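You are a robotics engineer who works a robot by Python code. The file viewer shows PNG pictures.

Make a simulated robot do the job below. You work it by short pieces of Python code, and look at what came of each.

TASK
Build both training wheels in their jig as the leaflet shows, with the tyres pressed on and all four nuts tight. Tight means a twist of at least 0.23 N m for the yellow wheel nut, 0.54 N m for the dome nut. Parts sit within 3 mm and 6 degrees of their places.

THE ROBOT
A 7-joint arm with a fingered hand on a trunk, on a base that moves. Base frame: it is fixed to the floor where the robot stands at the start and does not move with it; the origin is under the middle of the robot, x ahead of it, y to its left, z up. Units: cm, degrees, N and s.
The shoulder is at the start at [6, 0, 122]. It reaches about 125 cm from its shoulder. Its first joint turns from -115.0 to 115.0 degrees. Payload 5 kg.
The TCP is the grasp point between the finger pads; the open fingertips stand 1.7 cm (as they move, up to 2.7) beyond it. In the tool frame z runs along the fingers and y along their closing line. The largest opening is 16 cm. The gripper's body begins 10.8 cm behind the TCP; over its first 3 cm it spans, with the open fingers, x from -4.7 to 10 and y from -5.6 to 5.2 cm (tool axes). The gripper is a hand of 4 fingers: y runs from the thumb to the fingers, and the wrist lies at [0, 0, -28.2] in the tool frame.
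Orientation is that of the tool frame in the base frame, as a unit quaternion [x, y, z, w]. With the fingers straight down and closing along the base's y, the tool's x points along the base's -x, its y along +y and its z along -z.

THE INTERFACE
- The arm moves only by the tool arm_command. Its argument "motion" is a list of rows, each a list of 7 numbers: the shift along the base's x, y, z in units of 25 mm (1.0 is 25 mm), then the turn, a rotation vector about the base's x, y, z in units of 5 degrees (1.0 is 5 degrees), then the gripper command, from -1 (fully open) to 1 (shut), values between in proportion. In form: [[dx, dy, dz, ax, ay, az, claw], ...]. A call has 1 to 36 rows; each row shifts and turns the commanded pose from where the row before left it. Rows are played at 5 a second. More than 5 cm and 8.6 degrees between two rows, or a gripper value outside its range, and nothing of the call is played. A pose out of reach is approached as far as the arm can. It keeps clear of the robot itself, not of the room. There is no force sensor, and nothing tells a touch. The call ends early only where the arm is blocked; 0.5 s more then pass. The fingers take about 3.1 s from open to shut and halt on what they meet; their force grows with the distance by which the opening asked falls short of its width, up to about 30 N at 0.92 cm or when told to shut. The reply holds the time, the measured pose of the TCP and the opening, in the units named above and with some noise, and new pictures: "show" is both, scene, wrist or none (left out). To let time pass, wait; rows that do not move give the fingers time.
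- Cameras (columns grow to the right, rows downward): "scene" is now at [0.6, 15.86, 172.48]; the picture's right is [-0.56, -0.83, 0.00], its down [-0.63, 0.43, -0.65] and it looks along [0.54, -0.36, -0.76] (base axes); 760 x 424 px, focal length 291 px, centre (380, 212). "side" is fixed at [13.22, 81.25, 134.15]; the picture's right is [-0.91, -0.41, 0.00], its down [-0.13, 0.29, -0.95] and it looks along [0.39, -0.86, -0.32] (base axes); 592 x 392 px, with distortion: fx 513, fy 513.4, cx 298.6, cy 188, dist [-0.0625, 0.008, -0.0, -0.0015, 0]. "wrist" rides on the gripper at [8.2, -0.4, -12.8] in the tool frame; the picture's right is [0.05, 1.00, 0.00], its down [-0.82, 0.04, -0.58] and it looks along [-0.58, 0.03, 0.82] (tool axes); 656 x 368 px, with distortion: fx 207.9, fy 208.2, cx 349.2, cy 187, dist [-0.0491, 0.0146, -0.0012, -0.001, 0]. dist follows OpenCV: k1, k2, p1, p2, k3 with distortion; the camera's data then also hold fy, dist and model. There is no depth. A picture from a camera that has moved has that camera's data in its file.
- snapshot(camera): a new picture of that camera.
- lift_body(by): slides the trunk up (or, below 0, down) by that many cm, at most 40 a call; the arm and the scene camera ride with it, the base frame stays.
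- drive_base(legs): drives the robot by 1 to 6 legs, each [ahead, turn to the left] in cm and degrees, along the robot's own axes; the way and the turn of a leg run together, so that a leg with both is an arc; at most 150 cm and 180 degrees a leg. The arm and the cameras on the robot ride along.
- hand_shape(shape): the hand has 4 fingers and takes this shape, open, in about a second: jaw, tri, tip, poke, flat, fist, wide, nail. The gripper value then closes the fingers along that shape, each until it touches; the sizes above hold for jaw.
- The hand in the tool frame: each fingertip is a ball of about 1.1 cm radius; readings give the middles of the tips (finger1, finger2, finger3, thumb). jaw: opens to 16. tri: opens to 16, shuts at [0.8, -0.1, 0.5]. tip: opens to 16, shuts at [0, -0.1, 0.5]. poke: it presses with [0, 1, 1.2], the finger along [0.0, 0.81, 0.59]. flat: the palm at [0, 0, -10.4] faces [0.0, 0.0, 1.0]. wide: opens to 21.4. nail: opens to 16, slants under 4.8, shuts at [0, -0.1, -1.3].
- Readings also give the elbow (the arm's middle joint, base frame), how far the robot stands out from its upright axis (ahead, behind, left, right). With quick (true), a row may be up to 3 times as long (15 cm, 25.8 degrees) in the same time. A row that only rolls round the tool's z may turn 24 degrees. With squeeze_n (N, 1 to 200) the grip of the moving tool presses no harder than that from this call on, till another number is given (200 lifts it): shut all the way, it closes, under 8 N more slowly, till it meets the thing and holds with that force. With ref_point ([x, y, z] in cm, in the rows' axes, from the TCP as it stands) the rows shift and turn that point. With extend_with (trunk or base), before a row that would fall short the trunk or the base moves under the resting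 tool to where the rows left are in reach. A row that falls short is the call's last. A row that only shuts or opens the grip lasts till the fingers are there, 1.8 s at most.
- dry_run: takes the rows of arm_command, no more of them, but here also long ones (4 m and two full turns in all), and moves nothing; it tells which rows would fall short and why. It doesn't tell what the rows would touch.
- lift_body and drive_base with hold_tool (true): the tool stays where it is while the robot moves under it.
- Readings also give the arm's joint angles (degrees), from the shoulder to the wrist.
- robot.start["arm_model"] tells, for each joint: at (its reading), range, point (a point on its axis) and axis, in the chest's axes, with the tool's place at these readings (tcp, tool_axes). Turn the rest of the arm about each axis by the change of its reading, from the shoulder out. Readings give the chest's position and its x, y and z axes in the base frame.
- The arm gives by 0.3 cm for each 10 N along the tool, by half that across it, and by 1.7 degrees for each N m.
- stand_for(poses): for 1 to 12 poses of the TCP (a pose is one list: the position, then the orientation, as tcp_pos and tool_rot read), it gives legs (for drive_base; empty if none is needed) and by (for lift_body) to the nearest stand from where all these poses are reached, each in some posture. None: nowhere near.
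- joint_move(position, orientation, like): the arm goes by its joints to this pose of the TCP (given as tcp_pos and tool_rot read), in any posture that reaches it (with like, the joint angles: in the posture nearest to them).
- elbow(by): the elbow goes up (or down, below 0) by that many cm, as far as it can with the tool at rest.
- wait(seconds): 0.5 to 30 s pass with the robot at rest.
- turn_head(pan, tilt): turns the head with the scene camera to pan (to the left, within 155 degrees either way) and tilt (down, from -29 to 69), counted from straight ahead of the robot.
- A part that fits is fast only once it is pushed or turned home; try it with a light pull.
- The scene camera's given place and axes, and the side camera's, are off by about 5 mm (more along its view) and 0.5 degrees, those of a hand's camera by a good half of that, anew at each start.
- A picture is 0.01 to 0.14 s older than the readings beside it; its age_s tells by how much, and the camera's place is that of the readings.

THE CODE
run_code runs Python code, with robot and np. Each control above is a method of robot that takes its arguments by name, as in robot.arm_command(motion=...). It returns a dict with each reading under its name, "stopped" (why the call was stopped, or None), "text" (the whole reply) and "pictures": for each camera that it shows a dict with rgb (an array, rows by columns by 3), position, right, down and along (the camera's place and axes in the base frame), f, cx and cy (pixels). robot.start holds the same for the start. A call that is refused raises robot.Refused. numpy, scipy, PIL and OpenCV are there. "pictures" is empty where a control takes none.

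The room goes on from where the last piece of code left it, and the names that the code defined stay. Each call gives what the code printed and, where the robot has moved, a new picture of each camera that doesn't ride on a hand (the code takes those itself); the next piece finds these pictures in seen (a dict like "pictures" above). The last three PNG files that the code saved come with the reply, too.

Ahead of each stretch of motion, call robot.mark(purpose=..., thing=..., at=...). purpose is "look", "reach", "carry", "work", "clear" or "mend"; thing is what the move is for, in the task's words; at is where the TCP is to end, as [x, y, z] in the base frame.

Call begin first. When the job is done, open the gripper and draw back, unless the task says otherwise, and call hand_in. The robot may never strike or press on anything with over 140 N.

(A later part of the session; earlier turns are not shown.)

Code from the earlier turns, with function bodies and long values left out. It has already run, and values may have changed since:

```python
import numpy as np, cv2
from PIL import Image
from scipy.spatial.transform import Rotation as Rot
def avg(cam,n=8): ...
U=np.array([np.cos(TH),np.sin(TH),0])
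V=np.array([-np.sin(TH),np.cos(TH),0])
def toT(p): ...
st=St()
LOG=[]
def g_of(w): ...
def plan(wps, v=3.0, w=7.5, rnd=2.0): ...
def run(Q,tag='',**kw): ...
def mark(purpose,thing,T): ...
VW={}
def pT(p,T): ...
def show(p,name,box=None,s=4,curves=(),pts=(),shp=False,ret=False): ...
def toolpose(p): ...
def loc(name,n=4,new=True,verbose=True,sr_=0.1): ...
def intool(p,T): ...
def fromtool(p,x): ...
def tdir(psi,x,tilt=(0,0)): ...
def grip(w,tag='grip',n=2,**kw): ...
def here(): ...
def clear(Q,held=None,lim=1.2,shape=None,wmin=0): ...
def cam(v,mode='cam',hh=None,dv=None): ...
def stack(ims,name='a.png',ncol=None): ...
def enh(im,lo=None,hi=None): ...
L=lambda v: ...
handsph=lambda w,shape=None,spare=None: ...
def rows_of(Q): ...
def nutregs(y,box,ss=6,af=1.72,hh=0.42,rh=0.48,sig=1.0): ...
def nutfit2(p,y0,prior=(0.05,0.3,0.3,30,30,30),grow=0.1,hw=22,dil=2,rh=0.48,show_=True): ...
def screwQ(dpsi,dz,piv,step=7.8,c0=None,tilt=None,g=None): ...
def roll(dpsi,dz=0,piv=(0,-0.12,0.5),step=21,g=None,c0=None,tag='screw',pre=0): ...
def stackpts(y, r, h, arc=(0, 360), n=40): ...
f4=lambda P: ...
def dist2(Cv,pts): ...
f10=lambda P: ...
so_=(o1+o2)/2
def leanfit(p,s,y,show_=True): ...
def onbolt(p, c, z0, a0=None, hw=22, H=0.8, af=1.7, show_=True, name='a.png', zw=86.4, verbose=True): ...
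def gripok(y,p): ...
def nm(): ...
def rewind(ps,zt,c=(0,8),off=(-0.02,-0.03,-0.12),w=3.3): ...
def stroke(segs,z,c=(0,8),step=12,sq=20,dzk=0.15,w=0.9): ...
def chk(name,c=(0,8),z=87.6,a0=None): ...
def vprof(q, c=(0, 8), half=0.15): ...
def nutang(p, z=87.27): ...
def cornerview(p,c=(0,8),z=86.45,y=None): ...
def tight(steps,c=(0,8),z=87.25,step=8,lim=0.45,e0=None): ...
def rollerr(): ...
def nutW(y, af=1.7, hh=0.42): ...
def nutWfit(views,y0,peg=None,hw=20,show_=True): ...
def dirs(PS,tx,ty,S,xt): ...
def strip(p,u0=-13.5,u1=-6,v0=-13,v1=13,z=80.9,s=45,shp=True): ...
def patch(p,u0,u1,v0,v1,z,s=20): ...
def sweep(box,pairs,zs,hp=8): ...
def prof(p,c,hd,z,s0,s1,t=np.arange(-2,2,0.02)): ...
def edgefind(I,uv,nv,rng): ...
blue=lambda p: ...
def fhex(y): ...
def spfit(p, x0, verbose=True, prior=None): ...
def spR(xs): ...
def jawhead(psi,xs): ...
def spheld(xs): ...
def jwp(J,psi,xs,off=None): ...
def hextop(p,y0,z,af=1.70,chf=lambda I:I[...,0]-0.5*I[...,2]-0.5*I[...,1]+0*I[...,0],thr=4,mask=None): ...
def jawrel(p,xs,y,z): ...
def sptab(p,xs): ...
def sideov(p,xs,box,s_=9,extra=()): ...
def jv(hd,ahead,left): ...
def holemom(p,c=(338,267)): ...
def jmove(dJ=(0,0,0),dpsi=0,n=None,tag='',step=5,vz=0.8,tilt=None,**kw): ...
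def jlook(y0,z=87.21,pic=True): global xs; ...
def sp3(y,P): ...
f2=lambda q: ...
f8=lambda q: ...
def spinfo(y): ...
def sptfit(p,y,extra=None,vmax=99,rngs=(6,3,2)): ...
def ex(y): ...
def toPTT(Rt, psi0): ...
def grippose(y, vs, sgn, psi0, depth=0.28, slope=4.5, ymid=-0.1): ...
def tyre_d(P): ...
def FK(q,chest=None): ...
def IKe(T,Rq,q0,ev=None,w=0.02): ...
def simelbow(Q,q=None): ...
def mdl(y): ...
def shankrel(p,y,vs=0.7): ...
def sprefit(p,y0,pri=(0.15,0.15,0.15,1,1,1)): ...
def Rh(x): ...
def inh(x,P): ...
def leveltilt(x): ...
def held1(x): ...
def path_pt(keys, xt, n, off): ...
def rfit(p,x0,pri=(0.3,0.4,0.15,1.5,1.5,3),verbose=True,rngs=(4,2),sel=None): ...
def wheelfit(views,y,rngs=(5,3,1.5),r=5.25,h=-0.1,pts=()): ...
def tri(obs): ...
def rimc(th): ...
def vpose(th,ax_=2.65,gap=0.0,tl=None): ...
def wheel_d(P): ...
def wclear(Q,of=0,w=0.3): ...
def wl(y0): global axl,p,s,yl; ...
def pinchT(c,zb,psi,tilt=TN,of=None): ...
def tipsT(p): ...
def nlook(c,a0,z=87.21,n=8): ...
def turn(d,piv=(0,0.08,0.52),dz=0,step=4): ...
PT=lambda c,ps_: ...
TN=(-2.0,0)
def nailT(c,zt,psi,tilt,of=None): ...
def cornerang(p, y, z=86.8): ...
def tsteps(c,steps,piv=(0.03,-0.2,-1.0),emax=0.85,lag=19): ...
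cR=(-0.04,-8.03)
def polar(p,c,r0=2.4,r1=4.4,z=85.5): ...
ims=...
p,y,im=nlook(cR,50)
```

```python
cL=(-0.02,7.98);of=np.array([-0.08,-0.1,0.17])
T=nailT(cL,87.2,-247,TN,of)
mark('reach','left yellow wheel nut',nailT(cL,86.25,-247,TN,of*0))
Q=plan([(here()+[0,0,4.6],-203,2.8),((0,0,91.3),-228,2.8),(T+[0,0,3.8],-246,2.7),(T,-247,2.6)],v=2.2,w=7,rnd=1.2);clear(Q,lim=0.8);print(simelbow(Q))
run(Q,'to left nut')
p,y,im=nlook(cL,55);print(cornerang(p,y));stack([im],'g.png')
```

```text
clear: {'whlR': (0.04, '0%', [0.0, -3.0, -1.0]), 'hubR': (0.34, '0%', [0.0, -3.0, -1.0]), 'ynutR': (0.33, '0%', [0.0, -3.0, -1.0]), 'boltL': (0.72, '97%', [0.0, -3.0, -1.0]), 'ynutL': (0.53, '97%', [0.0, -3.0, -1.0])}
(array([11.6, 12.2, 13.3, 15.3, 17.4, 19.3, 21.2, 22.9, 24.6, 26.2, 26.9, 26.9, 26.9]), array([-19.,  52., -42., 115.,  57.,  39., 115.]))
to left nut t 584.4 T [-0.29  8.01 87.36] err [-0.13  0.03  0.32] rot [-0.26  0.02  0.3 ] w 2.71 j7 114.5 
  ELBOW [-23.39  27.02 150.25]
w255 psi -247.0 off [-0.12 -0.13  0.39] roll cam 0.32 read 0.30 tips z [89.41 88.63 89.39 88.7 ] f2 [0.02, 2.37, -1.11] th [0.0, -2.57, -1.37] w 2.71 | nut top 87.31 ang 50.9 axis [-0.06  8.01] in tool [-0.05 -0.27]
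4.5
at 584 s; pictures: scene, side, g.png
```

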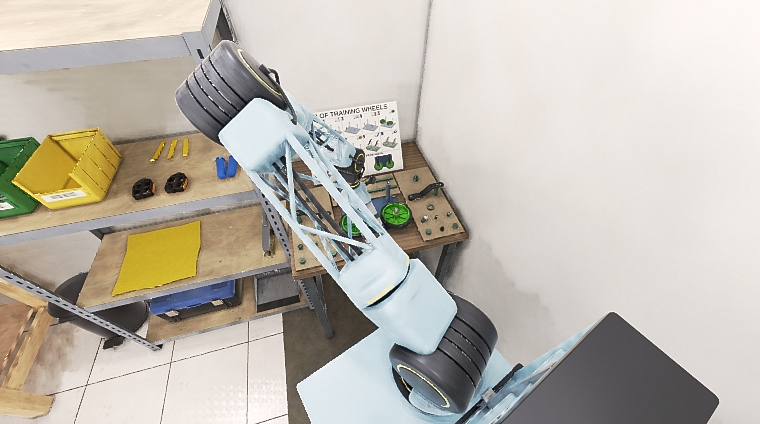

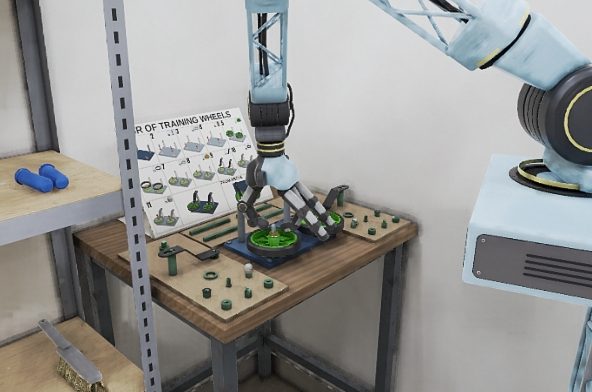

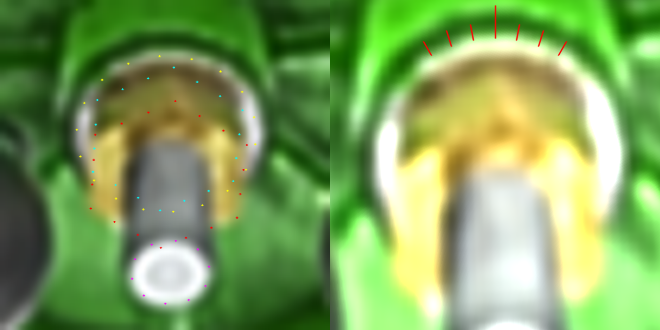

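```python
cL=(-0.05,8.0);of=np.array([-0.12,-0.12,0.3]);T=nailT(cL,86.2,-250,TN,of)
mark('work','left yellow wheel nut',T+of)
run(np.array([np.r_[T+[0,0,0.5],-249,TN,g_of(2.4)],np.r_[T,-250,TN,g_of(2.2)],np.r_[T,-250,TN,g_of(1.4)],np.r_[T-[0,0,0.1],-250,TN,g_of(0.45)],np.r_[T-[0,0,0.2],-250,TN,g_of(0.45)],np.r_[T-[0,0,0.2],-250,TN,g_of(0.45)]]),'pinch')
p,y,im=nlook(cL,52);print(cornerang(p,y),st.last['fingertips'])
if abs(intool(p,[y[2],y[3],87.2])[0])<0.2 and st.off[2]<0.95: p,y=tsteps(cL,[-12,-10,-10],emax=1.15)
else: stack([im],'g.png')
```

```text
pinch t 586.6 T [-0.08  7.95 86.2 ] err [ 0.08 -0.09  0.49] rot [-0.21 -0.05  0.3 ] w 1.02 j7 116.5 
  ELBOW [-23.1   27.07 149.68]
w256 psi -250.0 off [-0.1  -0.13  0.64] roll cam 0.24 read 0.30 tips z [86.68 87.63 86.72 87.63] f2 [0.08, 1.37, -1.23] th [0.0, -1.89, -1.35] w 1.02 | nut top 87.27 ang 38.6 axis [-0.09  7.99] in tool [-0.01 -0.16]
4.5 [[2.97, 10.48, 0.06], [0.08, 1.37, -1.23], [-3.04, 10.52, 0.0], [0.0, -1.89, -1.35]]
turn t 587.9 T [-0.09  8.25 86.61] err [0.08 0.17 0.9 ] rot [0.05 0.05 0.13] w 1.03 j7 126.8 
  ELBOW [-23.17  28.04 148.76]
  settled after 2
w257 psi -262.0 off [-0.06  0.1   0.78] roll cam 0.22 read 0.13 tips z [86.81 87.77 86.48 87.95] f2 [0.08, 1.37, -1.23] th [0.08, -1.85, -1.53] w 1.03 | nut top 87.24 ang 37.9 axis [-0.08  7.99] in tool [ 0.21 -0.09]
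      corner ahead of hand 4.5 -> nut -257.5 spare [3.06, 10.53, 0.06]
turn t 592.5 T [-0.11  8.25 86.6 ] err [0.06 0.12 0.89] rot [0.04 0.07 0.22] w 1.08 j7 135.4 
  ELBOW [-23.2   29.07 148.07]
  settled after 3
w258 psi -272.0 off [-0.08  0.05  0.84] roll cam 0.15 read 0.22 tips z [86.91 87.83 86.52 88.01] f2 [0.08, 1.37, -1.23] th [0.08, -1.85, -1.53] w 1.08 | nut top 87.23 ang 37.7 axis [-0.1  8. ] in tool [ 0.17 -0.12]
      corner ahead of hand 4.0 -> nut -268.0 spare [3.01, 10.51, 0.0]
turn t 596.6 T [-0.15  8.28 86.63] err [0.   0.12 0.92] rot [ 0.14 -0.14  0.52] w 1.03 j7 143.8 
  ELBOW [-23.36  29.82 147.64]
w259 psi -282.0 off [-0.03  0.08  0.78] roll cam 0.55 read 0.52 tips z [86.84 87.77 86.43 87.96] f2 [0.08, 1.37, -1.23] th [0.08, -1.85, -1.53] w 1.03 | nut top 87.24 ang 29.9 axis [-0.08  8.04] in tool [ 0.18 -0.12]
      corner ahead of hand 5.0 -> nut -277.0 spare [3.01, 10.51, 0.0]
at 597 s; pictures: scene, side, g.png
```

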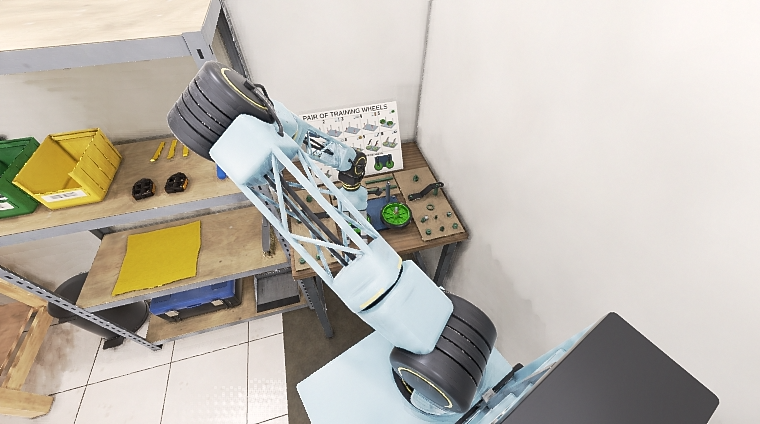

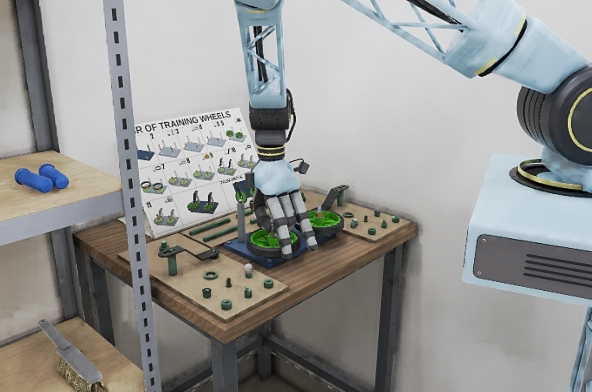

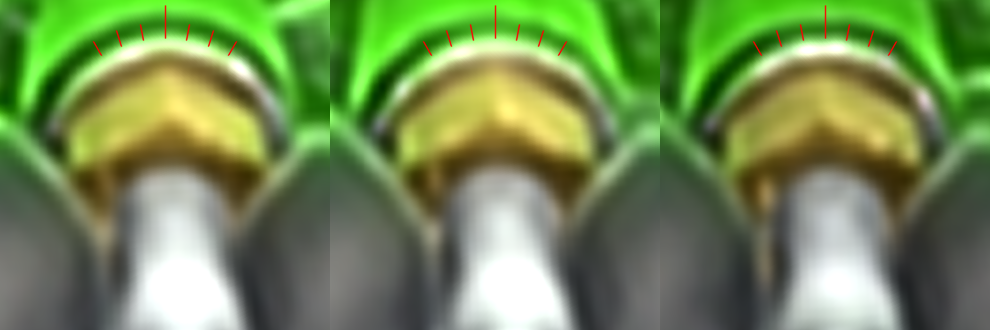

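```python
p,y=tsteps(cL,[-8,-7,-6],emax=1.15);print(st.last['joint angles'],st.last["joints allow a turn about the tool's z of"])
```

```text
turn t 597.5 T [-0.16  8.36 86.39] err [-0.02  0.16  0.68] rot [0.16 0.05 0.47] w 0.93 j7 150.2 
  ELBOW [-23.36  30.3  146.94]
w260 psi -290.0 off [-0.04  0.01  0.71] roll cam 0.57 read 0.47 tips z [86.82 87.7  86.43 87.88] f2 [0.08, 1.37, -1.23] th [0.08, -1.85, -1.53] w 0.93 | nut top 87.25 ang 30.5 axis [-0.06  8.  ] in tool [ 0.15 -0.15]
      corner ahead of hand 5.0 -> nut -285.0 spare [3.01, 10.51, 0.0]
turn t 598.6 T [-0.21  8.3  86.25] err [-0.08  0.07  0.54] rot [0.13 0.17 0.08] w 0.92 j7 157.0 
  ELBOW [-23.29  31.04 146.53]
w261 psi -297.0 off [-0.11  0.12  0.48] roll cam 0.24 read 0.08 tips z [86.58 87.62 86.17 87.57] f2 [0.02, 1.43, -1.38] th [0.0, -1.74, -1.45] w 0.92 | nut top 87.28 ang 21.8 axis [-0.1   8.05] in tool [ 0.21 -0.21]
      corner ahead of hand 10.0 -> nut -287.0 spare [3.01, 10.51, 0.0]
turn t 599.5 T [-0.21  8.35 86.11] err [-0.1   0.11  0.4 ] rot [0.13 0.12 0.42] w 1.15 j7 162.0 
  ELBOW [-23.3   31.14 146.08]
  settled after 5
w262 psi -303.0 off [-0.18  0.24  0.58] roll cam 0.50 read 0.42 tips z [87.69 87.7  87.94 87.67] f2 [0.08, 1.5, -1.35] th [0.0, -1.74, -1.45] w 1.15 | nut top 87.40 ang 14.0 axis [-0.48  8.23] in tool [0.31 0.06]
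      corner ahead of hand 6.5 -> nut -296.5 spare [2.99, 11.83, -0.9]
[-24.1, 57.9, -50.0, 114.8, 67.8, 46.3, 162.0] [10.0, -360.0]
at 600 s; pictures: scene, side, g.png
```

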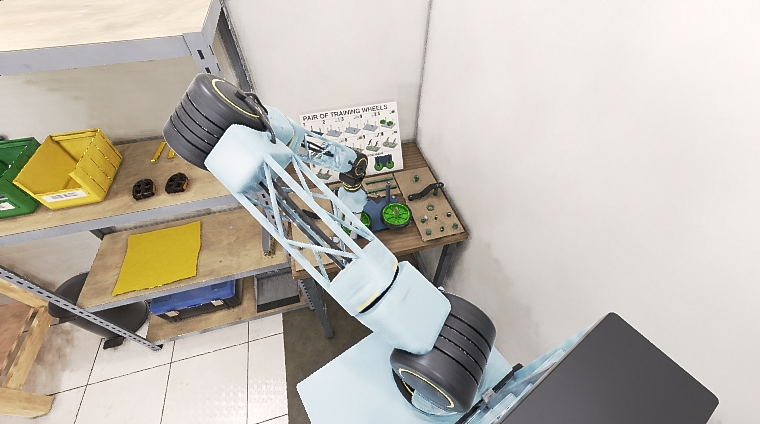

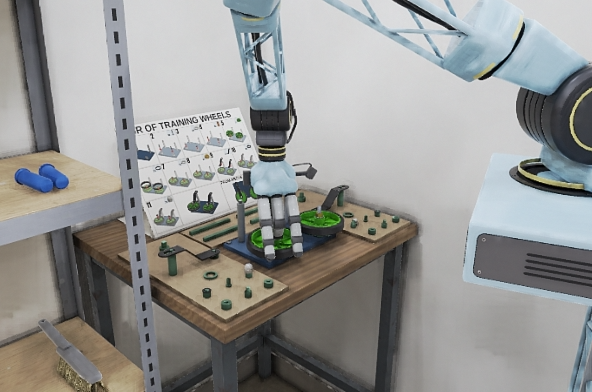

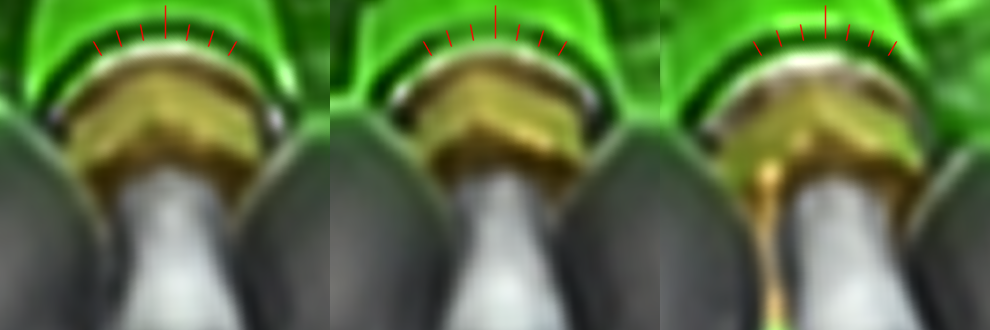

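```python
p=loc(nm(),n=6);s=avg('side',8)
yl,axl=wheelfit([(p,np.zeros(2),0.7,3,1.5),(s,so_,1.5,10,0.6)],[-0.3,8.15,85.9,-3,-5],rngs=(6,3,1.5))
cv=[stackpts(yl,5.25,-0.1)[0],stackpts(yl,0.98,1.37,n=12)[0],stackpts(yl,0.38,3.3,n=12)[0]]
stack([show(dict(p,rgb=255*(np.clip(p['rgb'],0,255)/255)**0.7),'',(220,50,460,290),s=3.2,ret=True,curves=cv),show(s,'',(230,190,320,275),s=9,shp=True,ret=True,curves=[pT(s,cv[0])+so_])],'g.png')
print(intool(p,yl[:3]+1.3*axl))
```

```text
loc w263 n 103 med 0.11 dv [-0.04  0.04  0.    0.03 -0.    0.05] sd [0.03 0.03 0.02] tool [-0.29  8.48 86.29] off [-0.18  0.24  0.58] roff [0.4 0.3 0.5]
  rim [-0.32  8.13 86.03 -2.56 -5.48] axis [-0.1   0.04  0.99] lean 6.0 n [67, 45] 88 head bottom [ 0.    7.98 82.69] nut mid [-0.41  8.17 86.99]
[ 0.32  0.02 -1.03]
at 600 s; pictures: g.png
```

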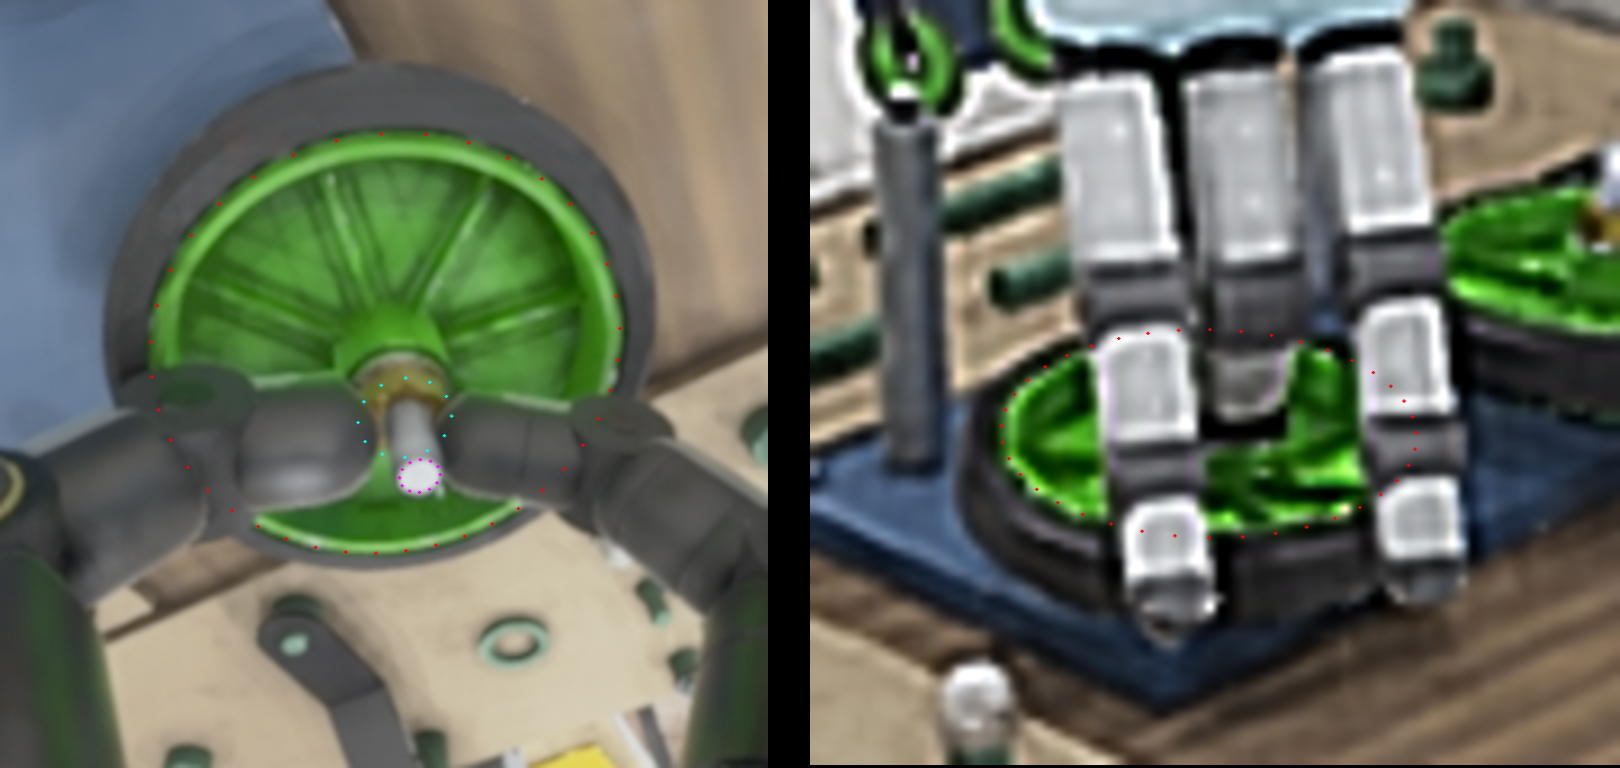

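```python
mark('mend','left yellow wheel nut',[0,8,86.3])
T=here()+[0.42,-0.2,0]
run(np.array([np.r_[here()+[0.2,-0.1,0],-302,TN,g_of(0.8)],np.r_[T,-300,TN,g_of(1.0)],np.r_[T+[0,-0.1,0.2],-300,TN,g_of(2.7)],np.r_[T+[0,-0.2,0.5],-300,TN,g_of(2.7)]]),'upright')
of=np.array([-0.1,0.0,0.3])
Q=np.array([np.r_[nailT(cL,86.7,ps_,TN,of),ps_,TN,g_of(2.7)] for ps_ in(-296,-288,-280,-272,-264,-256,-248,-242,-240)]);run(Q,'rewind')
p,y,im=nlook(cL,3);print(cornerang(p,y));s=avg('side',8)
yl,axl=wheelfit([(p,np.zeros(2),0.7,3,1.5),(s,so_,1.5,10,0.6)],[0,8,85.85,0,0],rngs=(6,3,1.5))
stack([im],'g.png')
```

```text
upright t 601.7 T [ 0.18  7.87 86.64] err [-0.13  0.03  0.43] rot [ 0.15 -0.06 -0.01] w 2.56 j7 159.8 
  ELBOW [-23.27  30.47 146.65]
rewind t 604.1 T [-0.22  8.03 86.54] err [-0.06  0.15  0.13] rot [-0.12  0.16 -0.04] w 2.83 j7 108.4 
  ELBOW [-23.2   26.18 150.09]
w264 psi -240.0 off [-0.19  0.04  0.27] roll cam 0.15 read -0.04 tips z [88.69 88.03 88.76 87.97] f2 [-0.04, 2.42, -1.26] th [0.02, -2.58, -1.4] w 2.83 | nut top 87.26 ang 2.0 axis [-0.07  7.99] in tool [ 0.08 -0.27]
-1.5
  rim [-0.04  7.95 85.97  0.35 -0.83] axis [-0.01 -0.01  1.  ] lean 0.9 n [69, 62] 101 head bottom [ 0.01  7.97 82.62] nut mid [-0.06  7.95 86.94]
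at 604 s; pictures: scene, side, g.png
```

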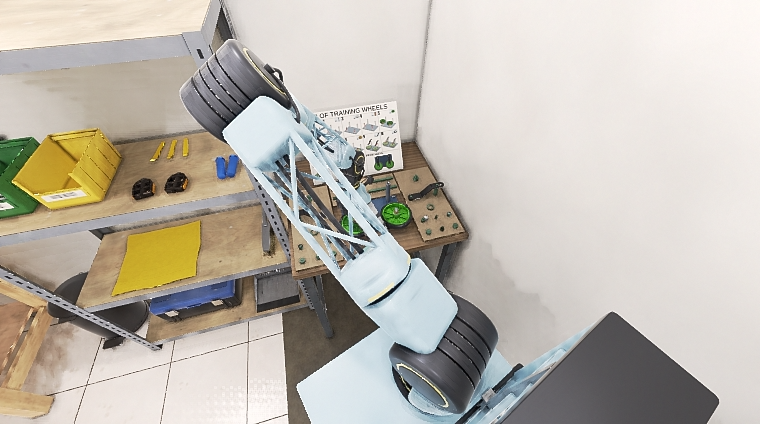

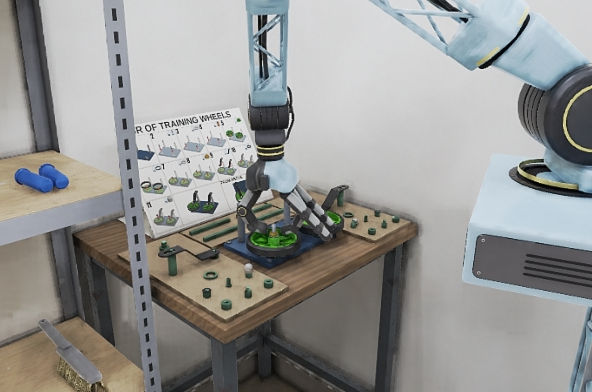

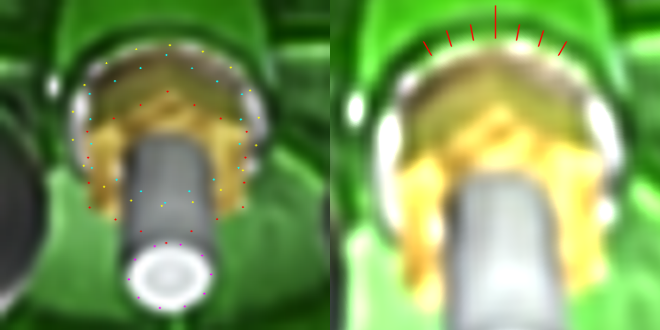

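```python
def tsteps(c,steps,zn=87.2,piv=(0.02,-0.17),emax=1.15,lag=19,p=None,pic='g.png'):
    ims=[]
    for d in steps:
        x=intool(p,[c[0],c[1],zn]);err=np.array([c[0],c[1],zn])-fromtool(p,[piv[0],piv[1],x[2]]);err[2]=0;err*=0.7
        n=max(1,int(np.ceil(abs(d)/3)));pv3=(piv[0],piv[1],x[2]);c0=here()+tdir(st.psi,pv3,st.tilt)
        run(np.array([np.r_[c0+err*min(1,2*a)-tdir(st.psi+d*a,pv3,st.tilt),st.psi+d*a,st.tilt,st.g] for a in np.arange(1,n+1)/n]),'turn')
        p,y,im=nlook(c,st.psi+66);ims.append(im[:,330:]);ca=cornerang(p,y);e=np.degrees((p['R']*st.R.inv()).as_rotvec())[2];print('      corner ahead of hand %.1f -> nut %.1f'%(ca,st.psi+ca),'spare',st.last['fingertips'][0])
        if st.off[2]>1.15 or abs(intool(p,[y[2],y[3],zn])[0])>0.3 or e>emax or ca>lag or np.hypot(y[2]-c[0],y[3]-c[1])>0.25: break
    stack(ims,pic,min(4,len(ims)));return p,y
of=np.array([-0.17,0.0,0.22]);cL=(-0.05,7.99);T=nailT(cL,86.15,-243,TN,of)
mark('work','left yellow wheel nut',T+of)
run(np.array([np.r_[T+[0,0,0.2],-242,TN,g_of(2.3)],np.r_[T,-243,TN,g_of(2.2)],np.r_[T,-243,TN,g_of(1.4)],np.r_[T-[0,0,0.15],-243,TN,g_of(0.6)],np.r_[T-[0,0,0.25],-243,TN,g_of(0.6)],np.r_[T-[0,0,0.25],-243,TN,g_of(0.6)]]),'pinch')
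p,y,im=nlook(cL,1);print(cornerang(p,y),st.last['fingertips'])
if abs(intool(p,[y[2],y[3],87.2])[0])<0.2 and st.off[2]<0.95: p,y=tsteps(cL,[-7,-7,-7,-6],p=p)
else: stack([im],'g.png')
```

```text
pinch t 606.2 T [-0.21  7.97 86.14] err [-0.11  0.09  0.45] rot [-0.23  0.29 -0.04] w 1.4 j7 110.9 
  ELBOW [-22.8   26.84 149.65]
w265 psi -243.0 off [-0.15  0.07  0.53] roll cam 0.03 read -0.04 tips z [87.23 87.71 87.59 87.7 ] f2 [0.0, 1.46, -1.44] th [0.02, -1.88, -1.56] w 1.4 | nut top 87.28 ang 9.4 axis [-0.06  7.95] in tool [ 0.08 -0.13]
4.0 [[3.03, 11.57, -0.54], [0.0, 1.46, -1.44], [-3.03, 11.68, -0.9], [0.02, -1.88, -1.56]]
turn t 607.3 T [-0.13  7.97 86.27] err [-0.03  0.09  0.58] rot [-0.16  0.06  0.3 ] w 1.24 j7 116.2 
  ELBOW [-22.58  27.6  149.44]
w266 psi -250.0 off [-0.1   0.01  0.54] roll cam 0.22 read 0.30 tips z [87.64 87.71 87.33 87.64] f2 [0.01, 1.36, -1.43] th [-0.02, -1.81, -1.49] w 1.24 | nut top 87.27 ang 56.1 axis [-0.08  7.97] in tool [-0.03 -0.11]
      corner ahead of hand 2.5 -> nut -247.5 spare [3.02, 11.8, -0.95]
turn t 608.5 T [-0.26  8.11 86.2 ] err [-0.12  0.17  0.51] rot [-0.3   0.7   0.01] w 1.25 j7 123.1 
  ELBOW [-22.8   28.21 148.63]
  settled after 3
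w267 psi -257.0 off [-0.29  0.06  0.53] roll cam 0.06 read 0.01 tips z [87.31 87.62 87.3  87.64] f2 [0.01, 1.49, -1.33] th [-0.02, -1.6, -1.5] w 1.25 | nut top 87.32 ang 4.1 axis [-0.3   7.89] in tool [ 0.14 -0.05]
      corner ahead of hand 5.5 -> nut -251.5 spare [3.04, 11.19, -0.53]
at 609 s; pictures: scene, side, g.png
```

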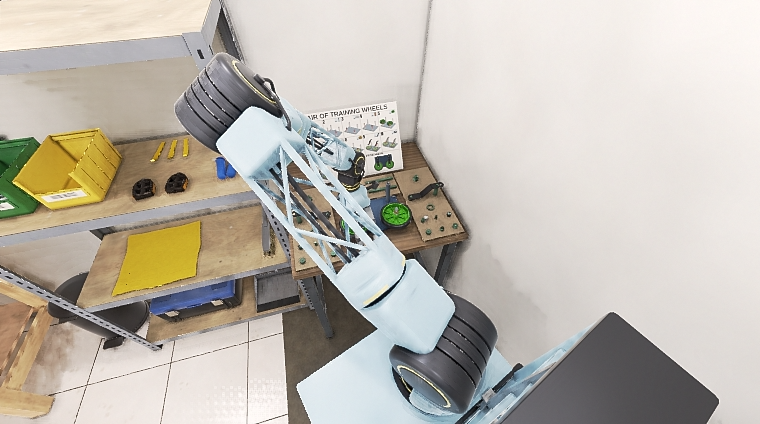

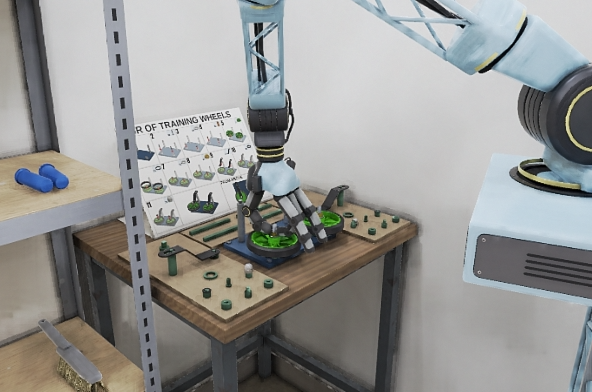

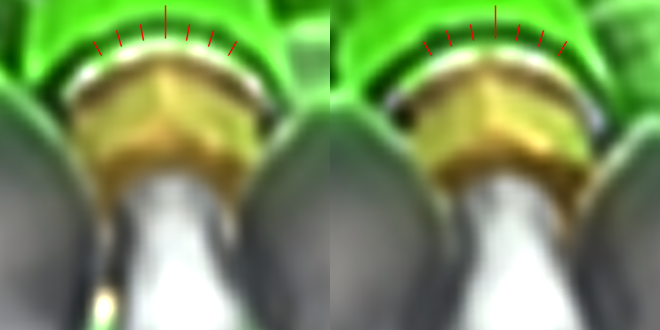

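```python
import inspect
print(here(), st.psi, st.tilt, st.off, st.g, cL)
```

```text
[-0.14  7.94 85.69] -257.0 [-2.  0.] [-0.29  0.06  0.53] 0.925 (-0.05, 7.99)
at 609 s; pictures: none, as the robot has not moved
```

```python
p,y,im=nlook(cL,st.psi+66)
from PIL import Image
Image.fromarray(im).save('a1.png')
Image.fromarray(cv2.resize(np.clip(p['rgb'],0,255).astype(np.uint8),None,fx=2,fy=2,interpolation=cv2.INTER_CUBIC)).save('a2.png')
s=robot.snapshot(camera='side')['pictures']['side']
Image.fromarray(cv2.resize(s['rgb'],None,fx=2,fy=2,interpolation=cv2.INTER_CUBIC)).save('a3.png')
```

```text
w268 psi -257.0 off [-0.28  0.06  0.54] roll cam 0.06 read 0.01 tips z [87.31 87.63 87.31 87.64] f2 [0.01, 1.49, -1.33] th [-0.02, -1.6, -1.5] w 1.25 | nut top 87.33 ang 5.6 axis [-0.3   7.89] in tool [ 0.14 -0.05]
at 609 s; pictures: a1.png, a2.png, a3.png
```

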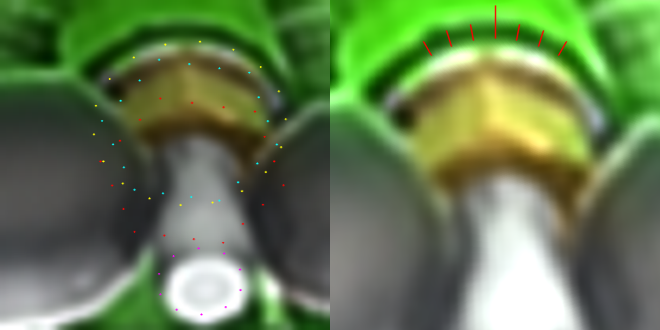

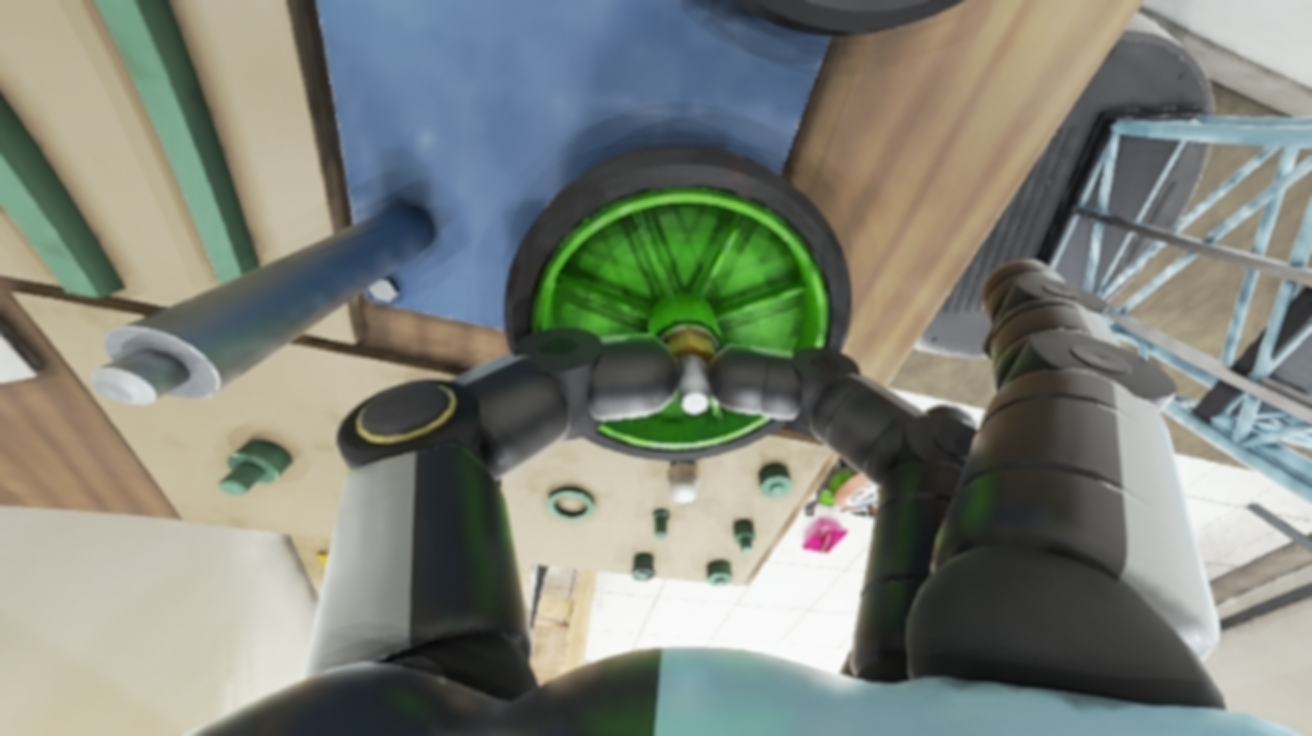

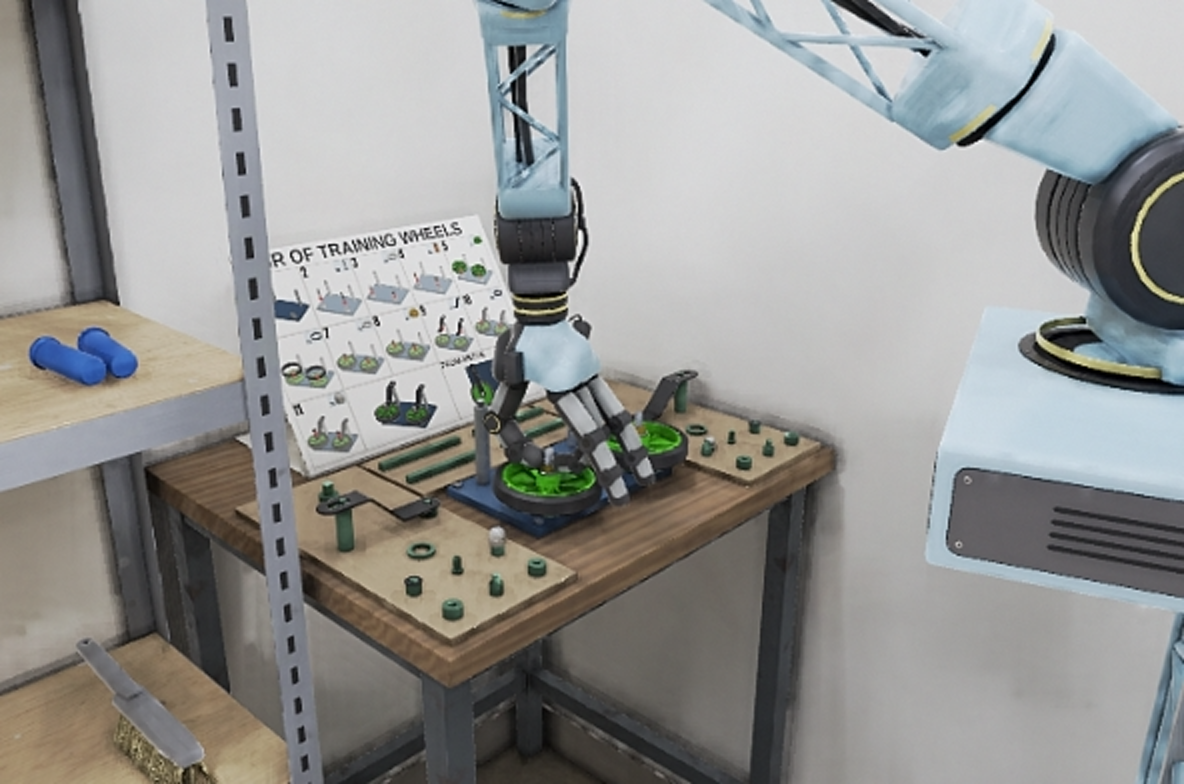

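```python
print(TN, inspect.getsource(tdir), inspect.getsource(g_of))
for l in LOG[-14:]: print(l[0], toT(l[1]).round(2), round(8*(1-l[3]),2), l[4]['fingertips'][1], l[4]['fingertips'][3], l[4]['fingertips'][0])
for k in range(255,269):
    q=VW.get('w%d'%k)
    if q is None or 'cmd' not in q: continue
    try:
        pp=cam('w%d'%k);P,R=toolpose(pp);Pc,Rc=q['cmd'];e=np.degrees((R*Rc.inv()).as_rotvec())
        print(k,toT(P).round(2),(toT(P)-toT(Pc)).round(2),np.round([e@U,e@V,e[2]],2),q['read']['fingertips'][1],q['read']['fingertips'][3],q['read']['fingertips'][0],q['read']['joint angles'][6])
    except Exception as ex: print(k,ex)
```

```text
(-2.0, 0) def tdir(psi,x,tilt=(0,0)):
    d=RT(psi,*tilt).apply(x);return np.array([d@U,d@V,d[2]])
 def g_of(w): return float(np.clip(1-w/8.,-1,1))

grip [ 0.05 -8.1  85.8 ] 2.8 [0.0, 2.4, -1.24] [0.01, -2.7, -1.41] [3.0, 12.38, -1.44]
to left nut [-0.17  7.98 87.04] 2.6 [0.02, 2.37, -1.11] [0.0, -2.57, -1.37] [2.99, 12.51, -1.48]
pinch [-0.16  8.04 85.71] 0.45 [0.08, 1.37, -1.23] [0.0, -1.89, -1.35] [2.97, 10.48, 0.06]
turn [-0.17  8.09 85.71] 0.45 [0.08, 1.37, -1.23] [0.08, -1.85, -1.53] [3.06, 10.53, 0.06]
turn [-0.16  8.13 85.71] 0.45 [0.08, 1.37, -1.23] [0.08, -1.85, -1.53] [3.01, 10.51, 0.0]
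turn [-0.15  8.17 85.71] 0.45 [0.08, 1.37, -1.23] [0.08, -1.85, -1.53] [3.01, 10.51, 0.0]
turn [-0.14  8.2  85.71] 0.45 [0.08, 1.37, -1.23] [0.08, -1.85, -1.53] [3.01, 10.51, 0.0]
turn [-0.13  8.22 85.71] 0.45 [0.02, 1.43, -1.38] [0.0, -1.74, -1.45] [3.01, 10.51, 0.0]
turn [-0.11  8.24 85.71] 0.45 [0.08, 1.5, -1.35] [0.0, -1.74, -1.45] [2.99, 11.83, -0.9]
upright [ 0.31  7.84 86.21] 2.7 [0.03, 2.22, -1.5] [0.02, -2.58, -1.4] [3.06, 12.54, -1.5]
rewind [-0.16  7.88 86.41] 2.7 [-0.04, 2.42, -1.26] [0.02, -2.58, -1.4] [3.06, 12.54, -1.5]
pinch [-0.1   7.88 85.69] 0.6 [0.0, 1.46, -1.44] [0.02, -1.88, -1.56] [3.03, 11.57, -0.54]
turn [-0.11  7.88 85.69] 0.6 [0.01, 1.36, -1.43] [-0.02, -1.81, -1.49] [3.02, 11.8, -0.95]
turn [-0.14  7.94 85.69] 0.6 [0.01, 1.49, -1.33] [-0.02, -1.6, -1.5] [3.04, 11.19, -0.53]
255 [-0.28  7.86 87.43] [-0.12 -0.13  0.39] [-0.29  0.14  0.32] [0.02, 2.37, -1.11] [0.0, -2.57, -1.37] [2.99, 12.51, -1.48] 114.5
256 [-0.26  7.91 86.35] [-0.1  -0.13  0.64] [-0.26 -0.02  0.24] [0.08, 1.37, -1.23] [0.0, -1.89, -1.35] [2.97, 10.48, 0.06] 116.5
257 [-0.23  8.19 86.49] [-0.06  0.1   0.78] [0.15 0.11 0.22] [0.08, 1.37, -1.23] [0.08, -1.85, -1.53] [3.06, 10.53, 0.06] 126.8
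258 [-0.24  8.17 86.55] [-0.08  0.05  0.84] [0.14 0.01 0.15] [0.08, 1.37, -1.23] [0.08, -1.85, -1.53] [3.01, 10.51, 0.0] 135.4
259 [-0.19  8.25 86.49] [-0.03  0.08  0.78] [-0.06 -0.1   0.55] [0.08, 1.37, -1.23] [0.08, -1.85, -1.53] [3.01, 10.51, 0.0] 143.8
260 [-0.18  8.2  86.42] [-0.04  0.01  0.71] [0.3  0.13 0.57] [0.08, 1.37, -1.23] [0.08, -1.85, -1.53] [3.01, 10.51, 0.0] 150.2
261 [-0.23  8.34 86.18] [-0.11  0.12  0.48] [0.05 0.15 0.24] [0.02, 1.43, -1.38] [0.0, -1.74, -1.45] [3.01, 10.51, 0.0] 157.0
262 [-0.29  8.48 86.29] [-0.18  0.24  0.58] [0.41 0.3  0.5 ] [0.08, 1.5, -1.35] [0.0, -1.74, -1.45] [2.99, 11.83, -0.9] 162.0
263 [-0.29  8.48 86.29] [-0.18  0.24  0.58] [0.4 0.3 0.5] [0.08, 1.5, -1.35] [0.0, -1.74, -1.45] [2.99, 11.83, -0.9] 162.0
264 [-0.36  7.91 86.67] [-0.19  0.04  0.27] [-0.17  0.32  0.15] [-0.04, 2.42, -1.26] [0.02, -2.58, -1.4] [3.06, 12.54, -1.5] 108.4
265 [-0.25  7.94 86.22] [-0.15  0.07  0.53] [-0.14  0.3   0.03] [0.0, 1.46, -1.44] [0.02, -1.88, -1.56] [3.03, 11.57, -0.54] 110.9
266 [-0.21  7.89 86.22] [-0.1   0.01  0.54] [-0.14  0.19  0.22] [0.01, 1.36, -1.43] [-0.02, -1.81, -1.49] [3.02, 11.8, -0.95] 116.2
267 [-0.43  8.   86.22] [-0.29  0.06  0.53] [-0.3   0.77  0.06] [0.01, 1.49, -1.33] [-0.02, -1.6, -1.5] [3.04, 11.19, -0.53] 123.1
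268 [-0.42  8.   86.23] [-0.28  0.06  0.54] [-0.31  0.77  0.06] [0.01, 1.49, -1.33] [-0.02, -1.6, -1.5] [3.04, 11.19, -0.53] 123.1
at 609 s; pictures: none, as the robot has not moved
```

```python
mark('work','left yellow wheel nut',[-0.05,7.99,86.2])
p,y=tsteps(cL,[-6,-5,-5],p=p,pic='b1.png')
```

```text
turn t 609.8 T [-0.08  8.14 86.31] err [-0.05  0.21  0.62] rot [-0.05  0.11  0.72] w 1.1 j7 127.3 
  ELBOW [-22.96  28.49 148.46]
w269 psi -263.0 off [-0.1   0.14  0.63] roll cam 0.75 read 0.72 tips z [86.4  87.71 86.41 87.62] f2 [0.01, 1.49, -1.33] th [-0.05, -1.66, -1.37] w 1.1 | nut top 87.24 ang 51.5 axis [-0.05  7.98] in tool [ 0.1  -0.04]
      corner ahead of hand 4.5 -> nut -258.5 spare [2.97, 9.7, 0.3]
turn t 610.6 T [-0.18  8.05 86.31] err [-0.06  0.16  0.62] rot [0.11 0.07 0.42] w 1.04 j7 131.5 
  ELBOW [-22.95  28.54 148.65]
w270 psi -268.0 off [-0.13  0.11  0.56] roll cam 0.31 read 0.42 tips z [86.12 87.67 86.03 87.68] f2 [-0.03, 1.43, -1.37] th [-0.02, -1.6, -1.49] w 1.04 | nut top 87.27 ang 47.9 axis [-0.07  7.95] in tool [ 0.05 -0.14]
      corner ahead of hand 7.5 -> nut -260.5 spare [2.98, 9.38, 0.47]
turn t 611.4 T [-0.16  8.07 86.34] err [-0.04  0.16  0.65] rot [0.03 0.06 0.58] w 0.99 j7 135.7 
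  ELBOW [-22.98  28.71 148.41]
w271 psi -273.0 off [-0.1  0.1  0.6] roll cam 0.58 read 0.58 tips z [86.16 87.67 86.08 87.71] f2 [0.02, 1.45, -1.33] th [-0.02, -1.6, -1.49] w 0.99 | nut top 87.25 ang 54.4 axis [-0.08  7.96] in tool [ 0.05 -0.11]
      corner ahead of hand 10.0 -> nut -263.0 spare [2.98, 9.38, 0.47]
at 611 s; pictures: scene, side, b1.png
```

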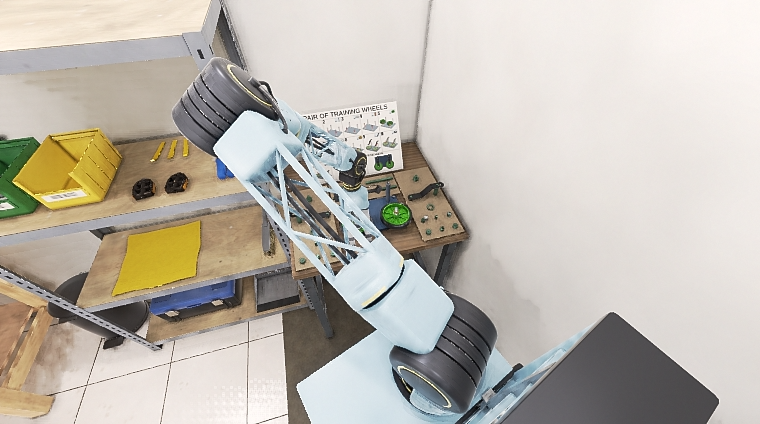

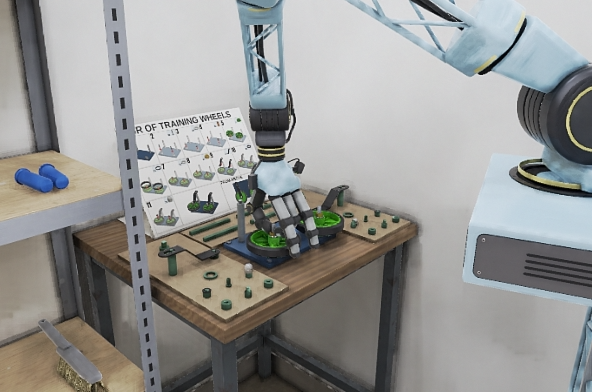

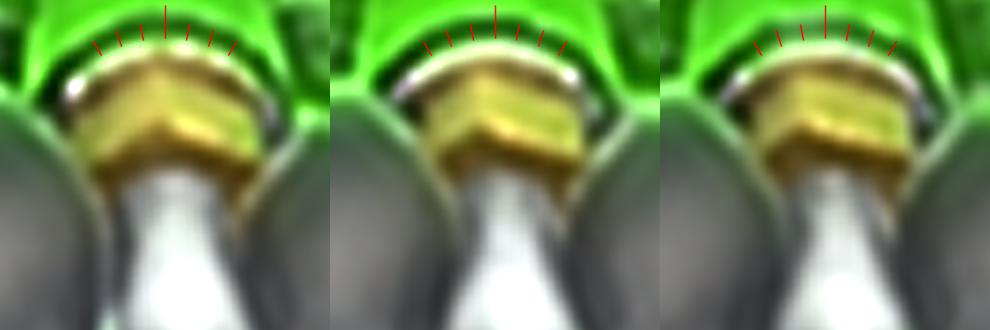

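```python
p,y=tsteps(cL,[-5,-5,-5,-5],p=p,lag=23,pic='b2.png')
```

```text
turn t 612.2 T [-0.14  8.14 86.37] err [0.   0.21 0.68] rot [ 0.05 -0.16  0.69] w 1.02 j7 139.9 
  ELBOW [-22.93  29.09 148.03]
w272 psi -278.0 off [-0.08  0.13  0.64] roll cam 0.67 read 0.69 tips z [86.22 87.71 86.25 87.73] f2 [0.02, 1.45, -1.33] th [-0.05, -1.72, -1.46] w 1.02 | nut top 87.25 ang 47.9 axis [-0.08  7.97] in tool [ 0.07 -0.12]
      corner ahead of hand 17.0 -> nut -261.0 spare [3.04, 9.5, 0.44]
turn t 613.1 T [-0.18  8.08 86.19] err [-0.03  0.15  0.5 ] rot [0.02 0.1  0.34] w 1.22 j7 144.4 
  ELBOW [-23.04  29.8  147.24]
w273 psi -283.0 off [-0.09  0.14  0.58] roll cam 0.51 read 0.34 tips z [87.41 87.61 87.27 87.7 ] f2 [-0.01, 1.53, -1.29] th [0.01, -1.82, -1.5] w 1.22 | nut top 87.29 ang 46.6 axis [-0.1   7.99] in tool [ 0.05 -0.13]
      corner ahead of hand 24.5 -> nut -258.5 spare [2.97, 11.52, -0.72]
at 613 s; pictures: scene, side, b2.png
```

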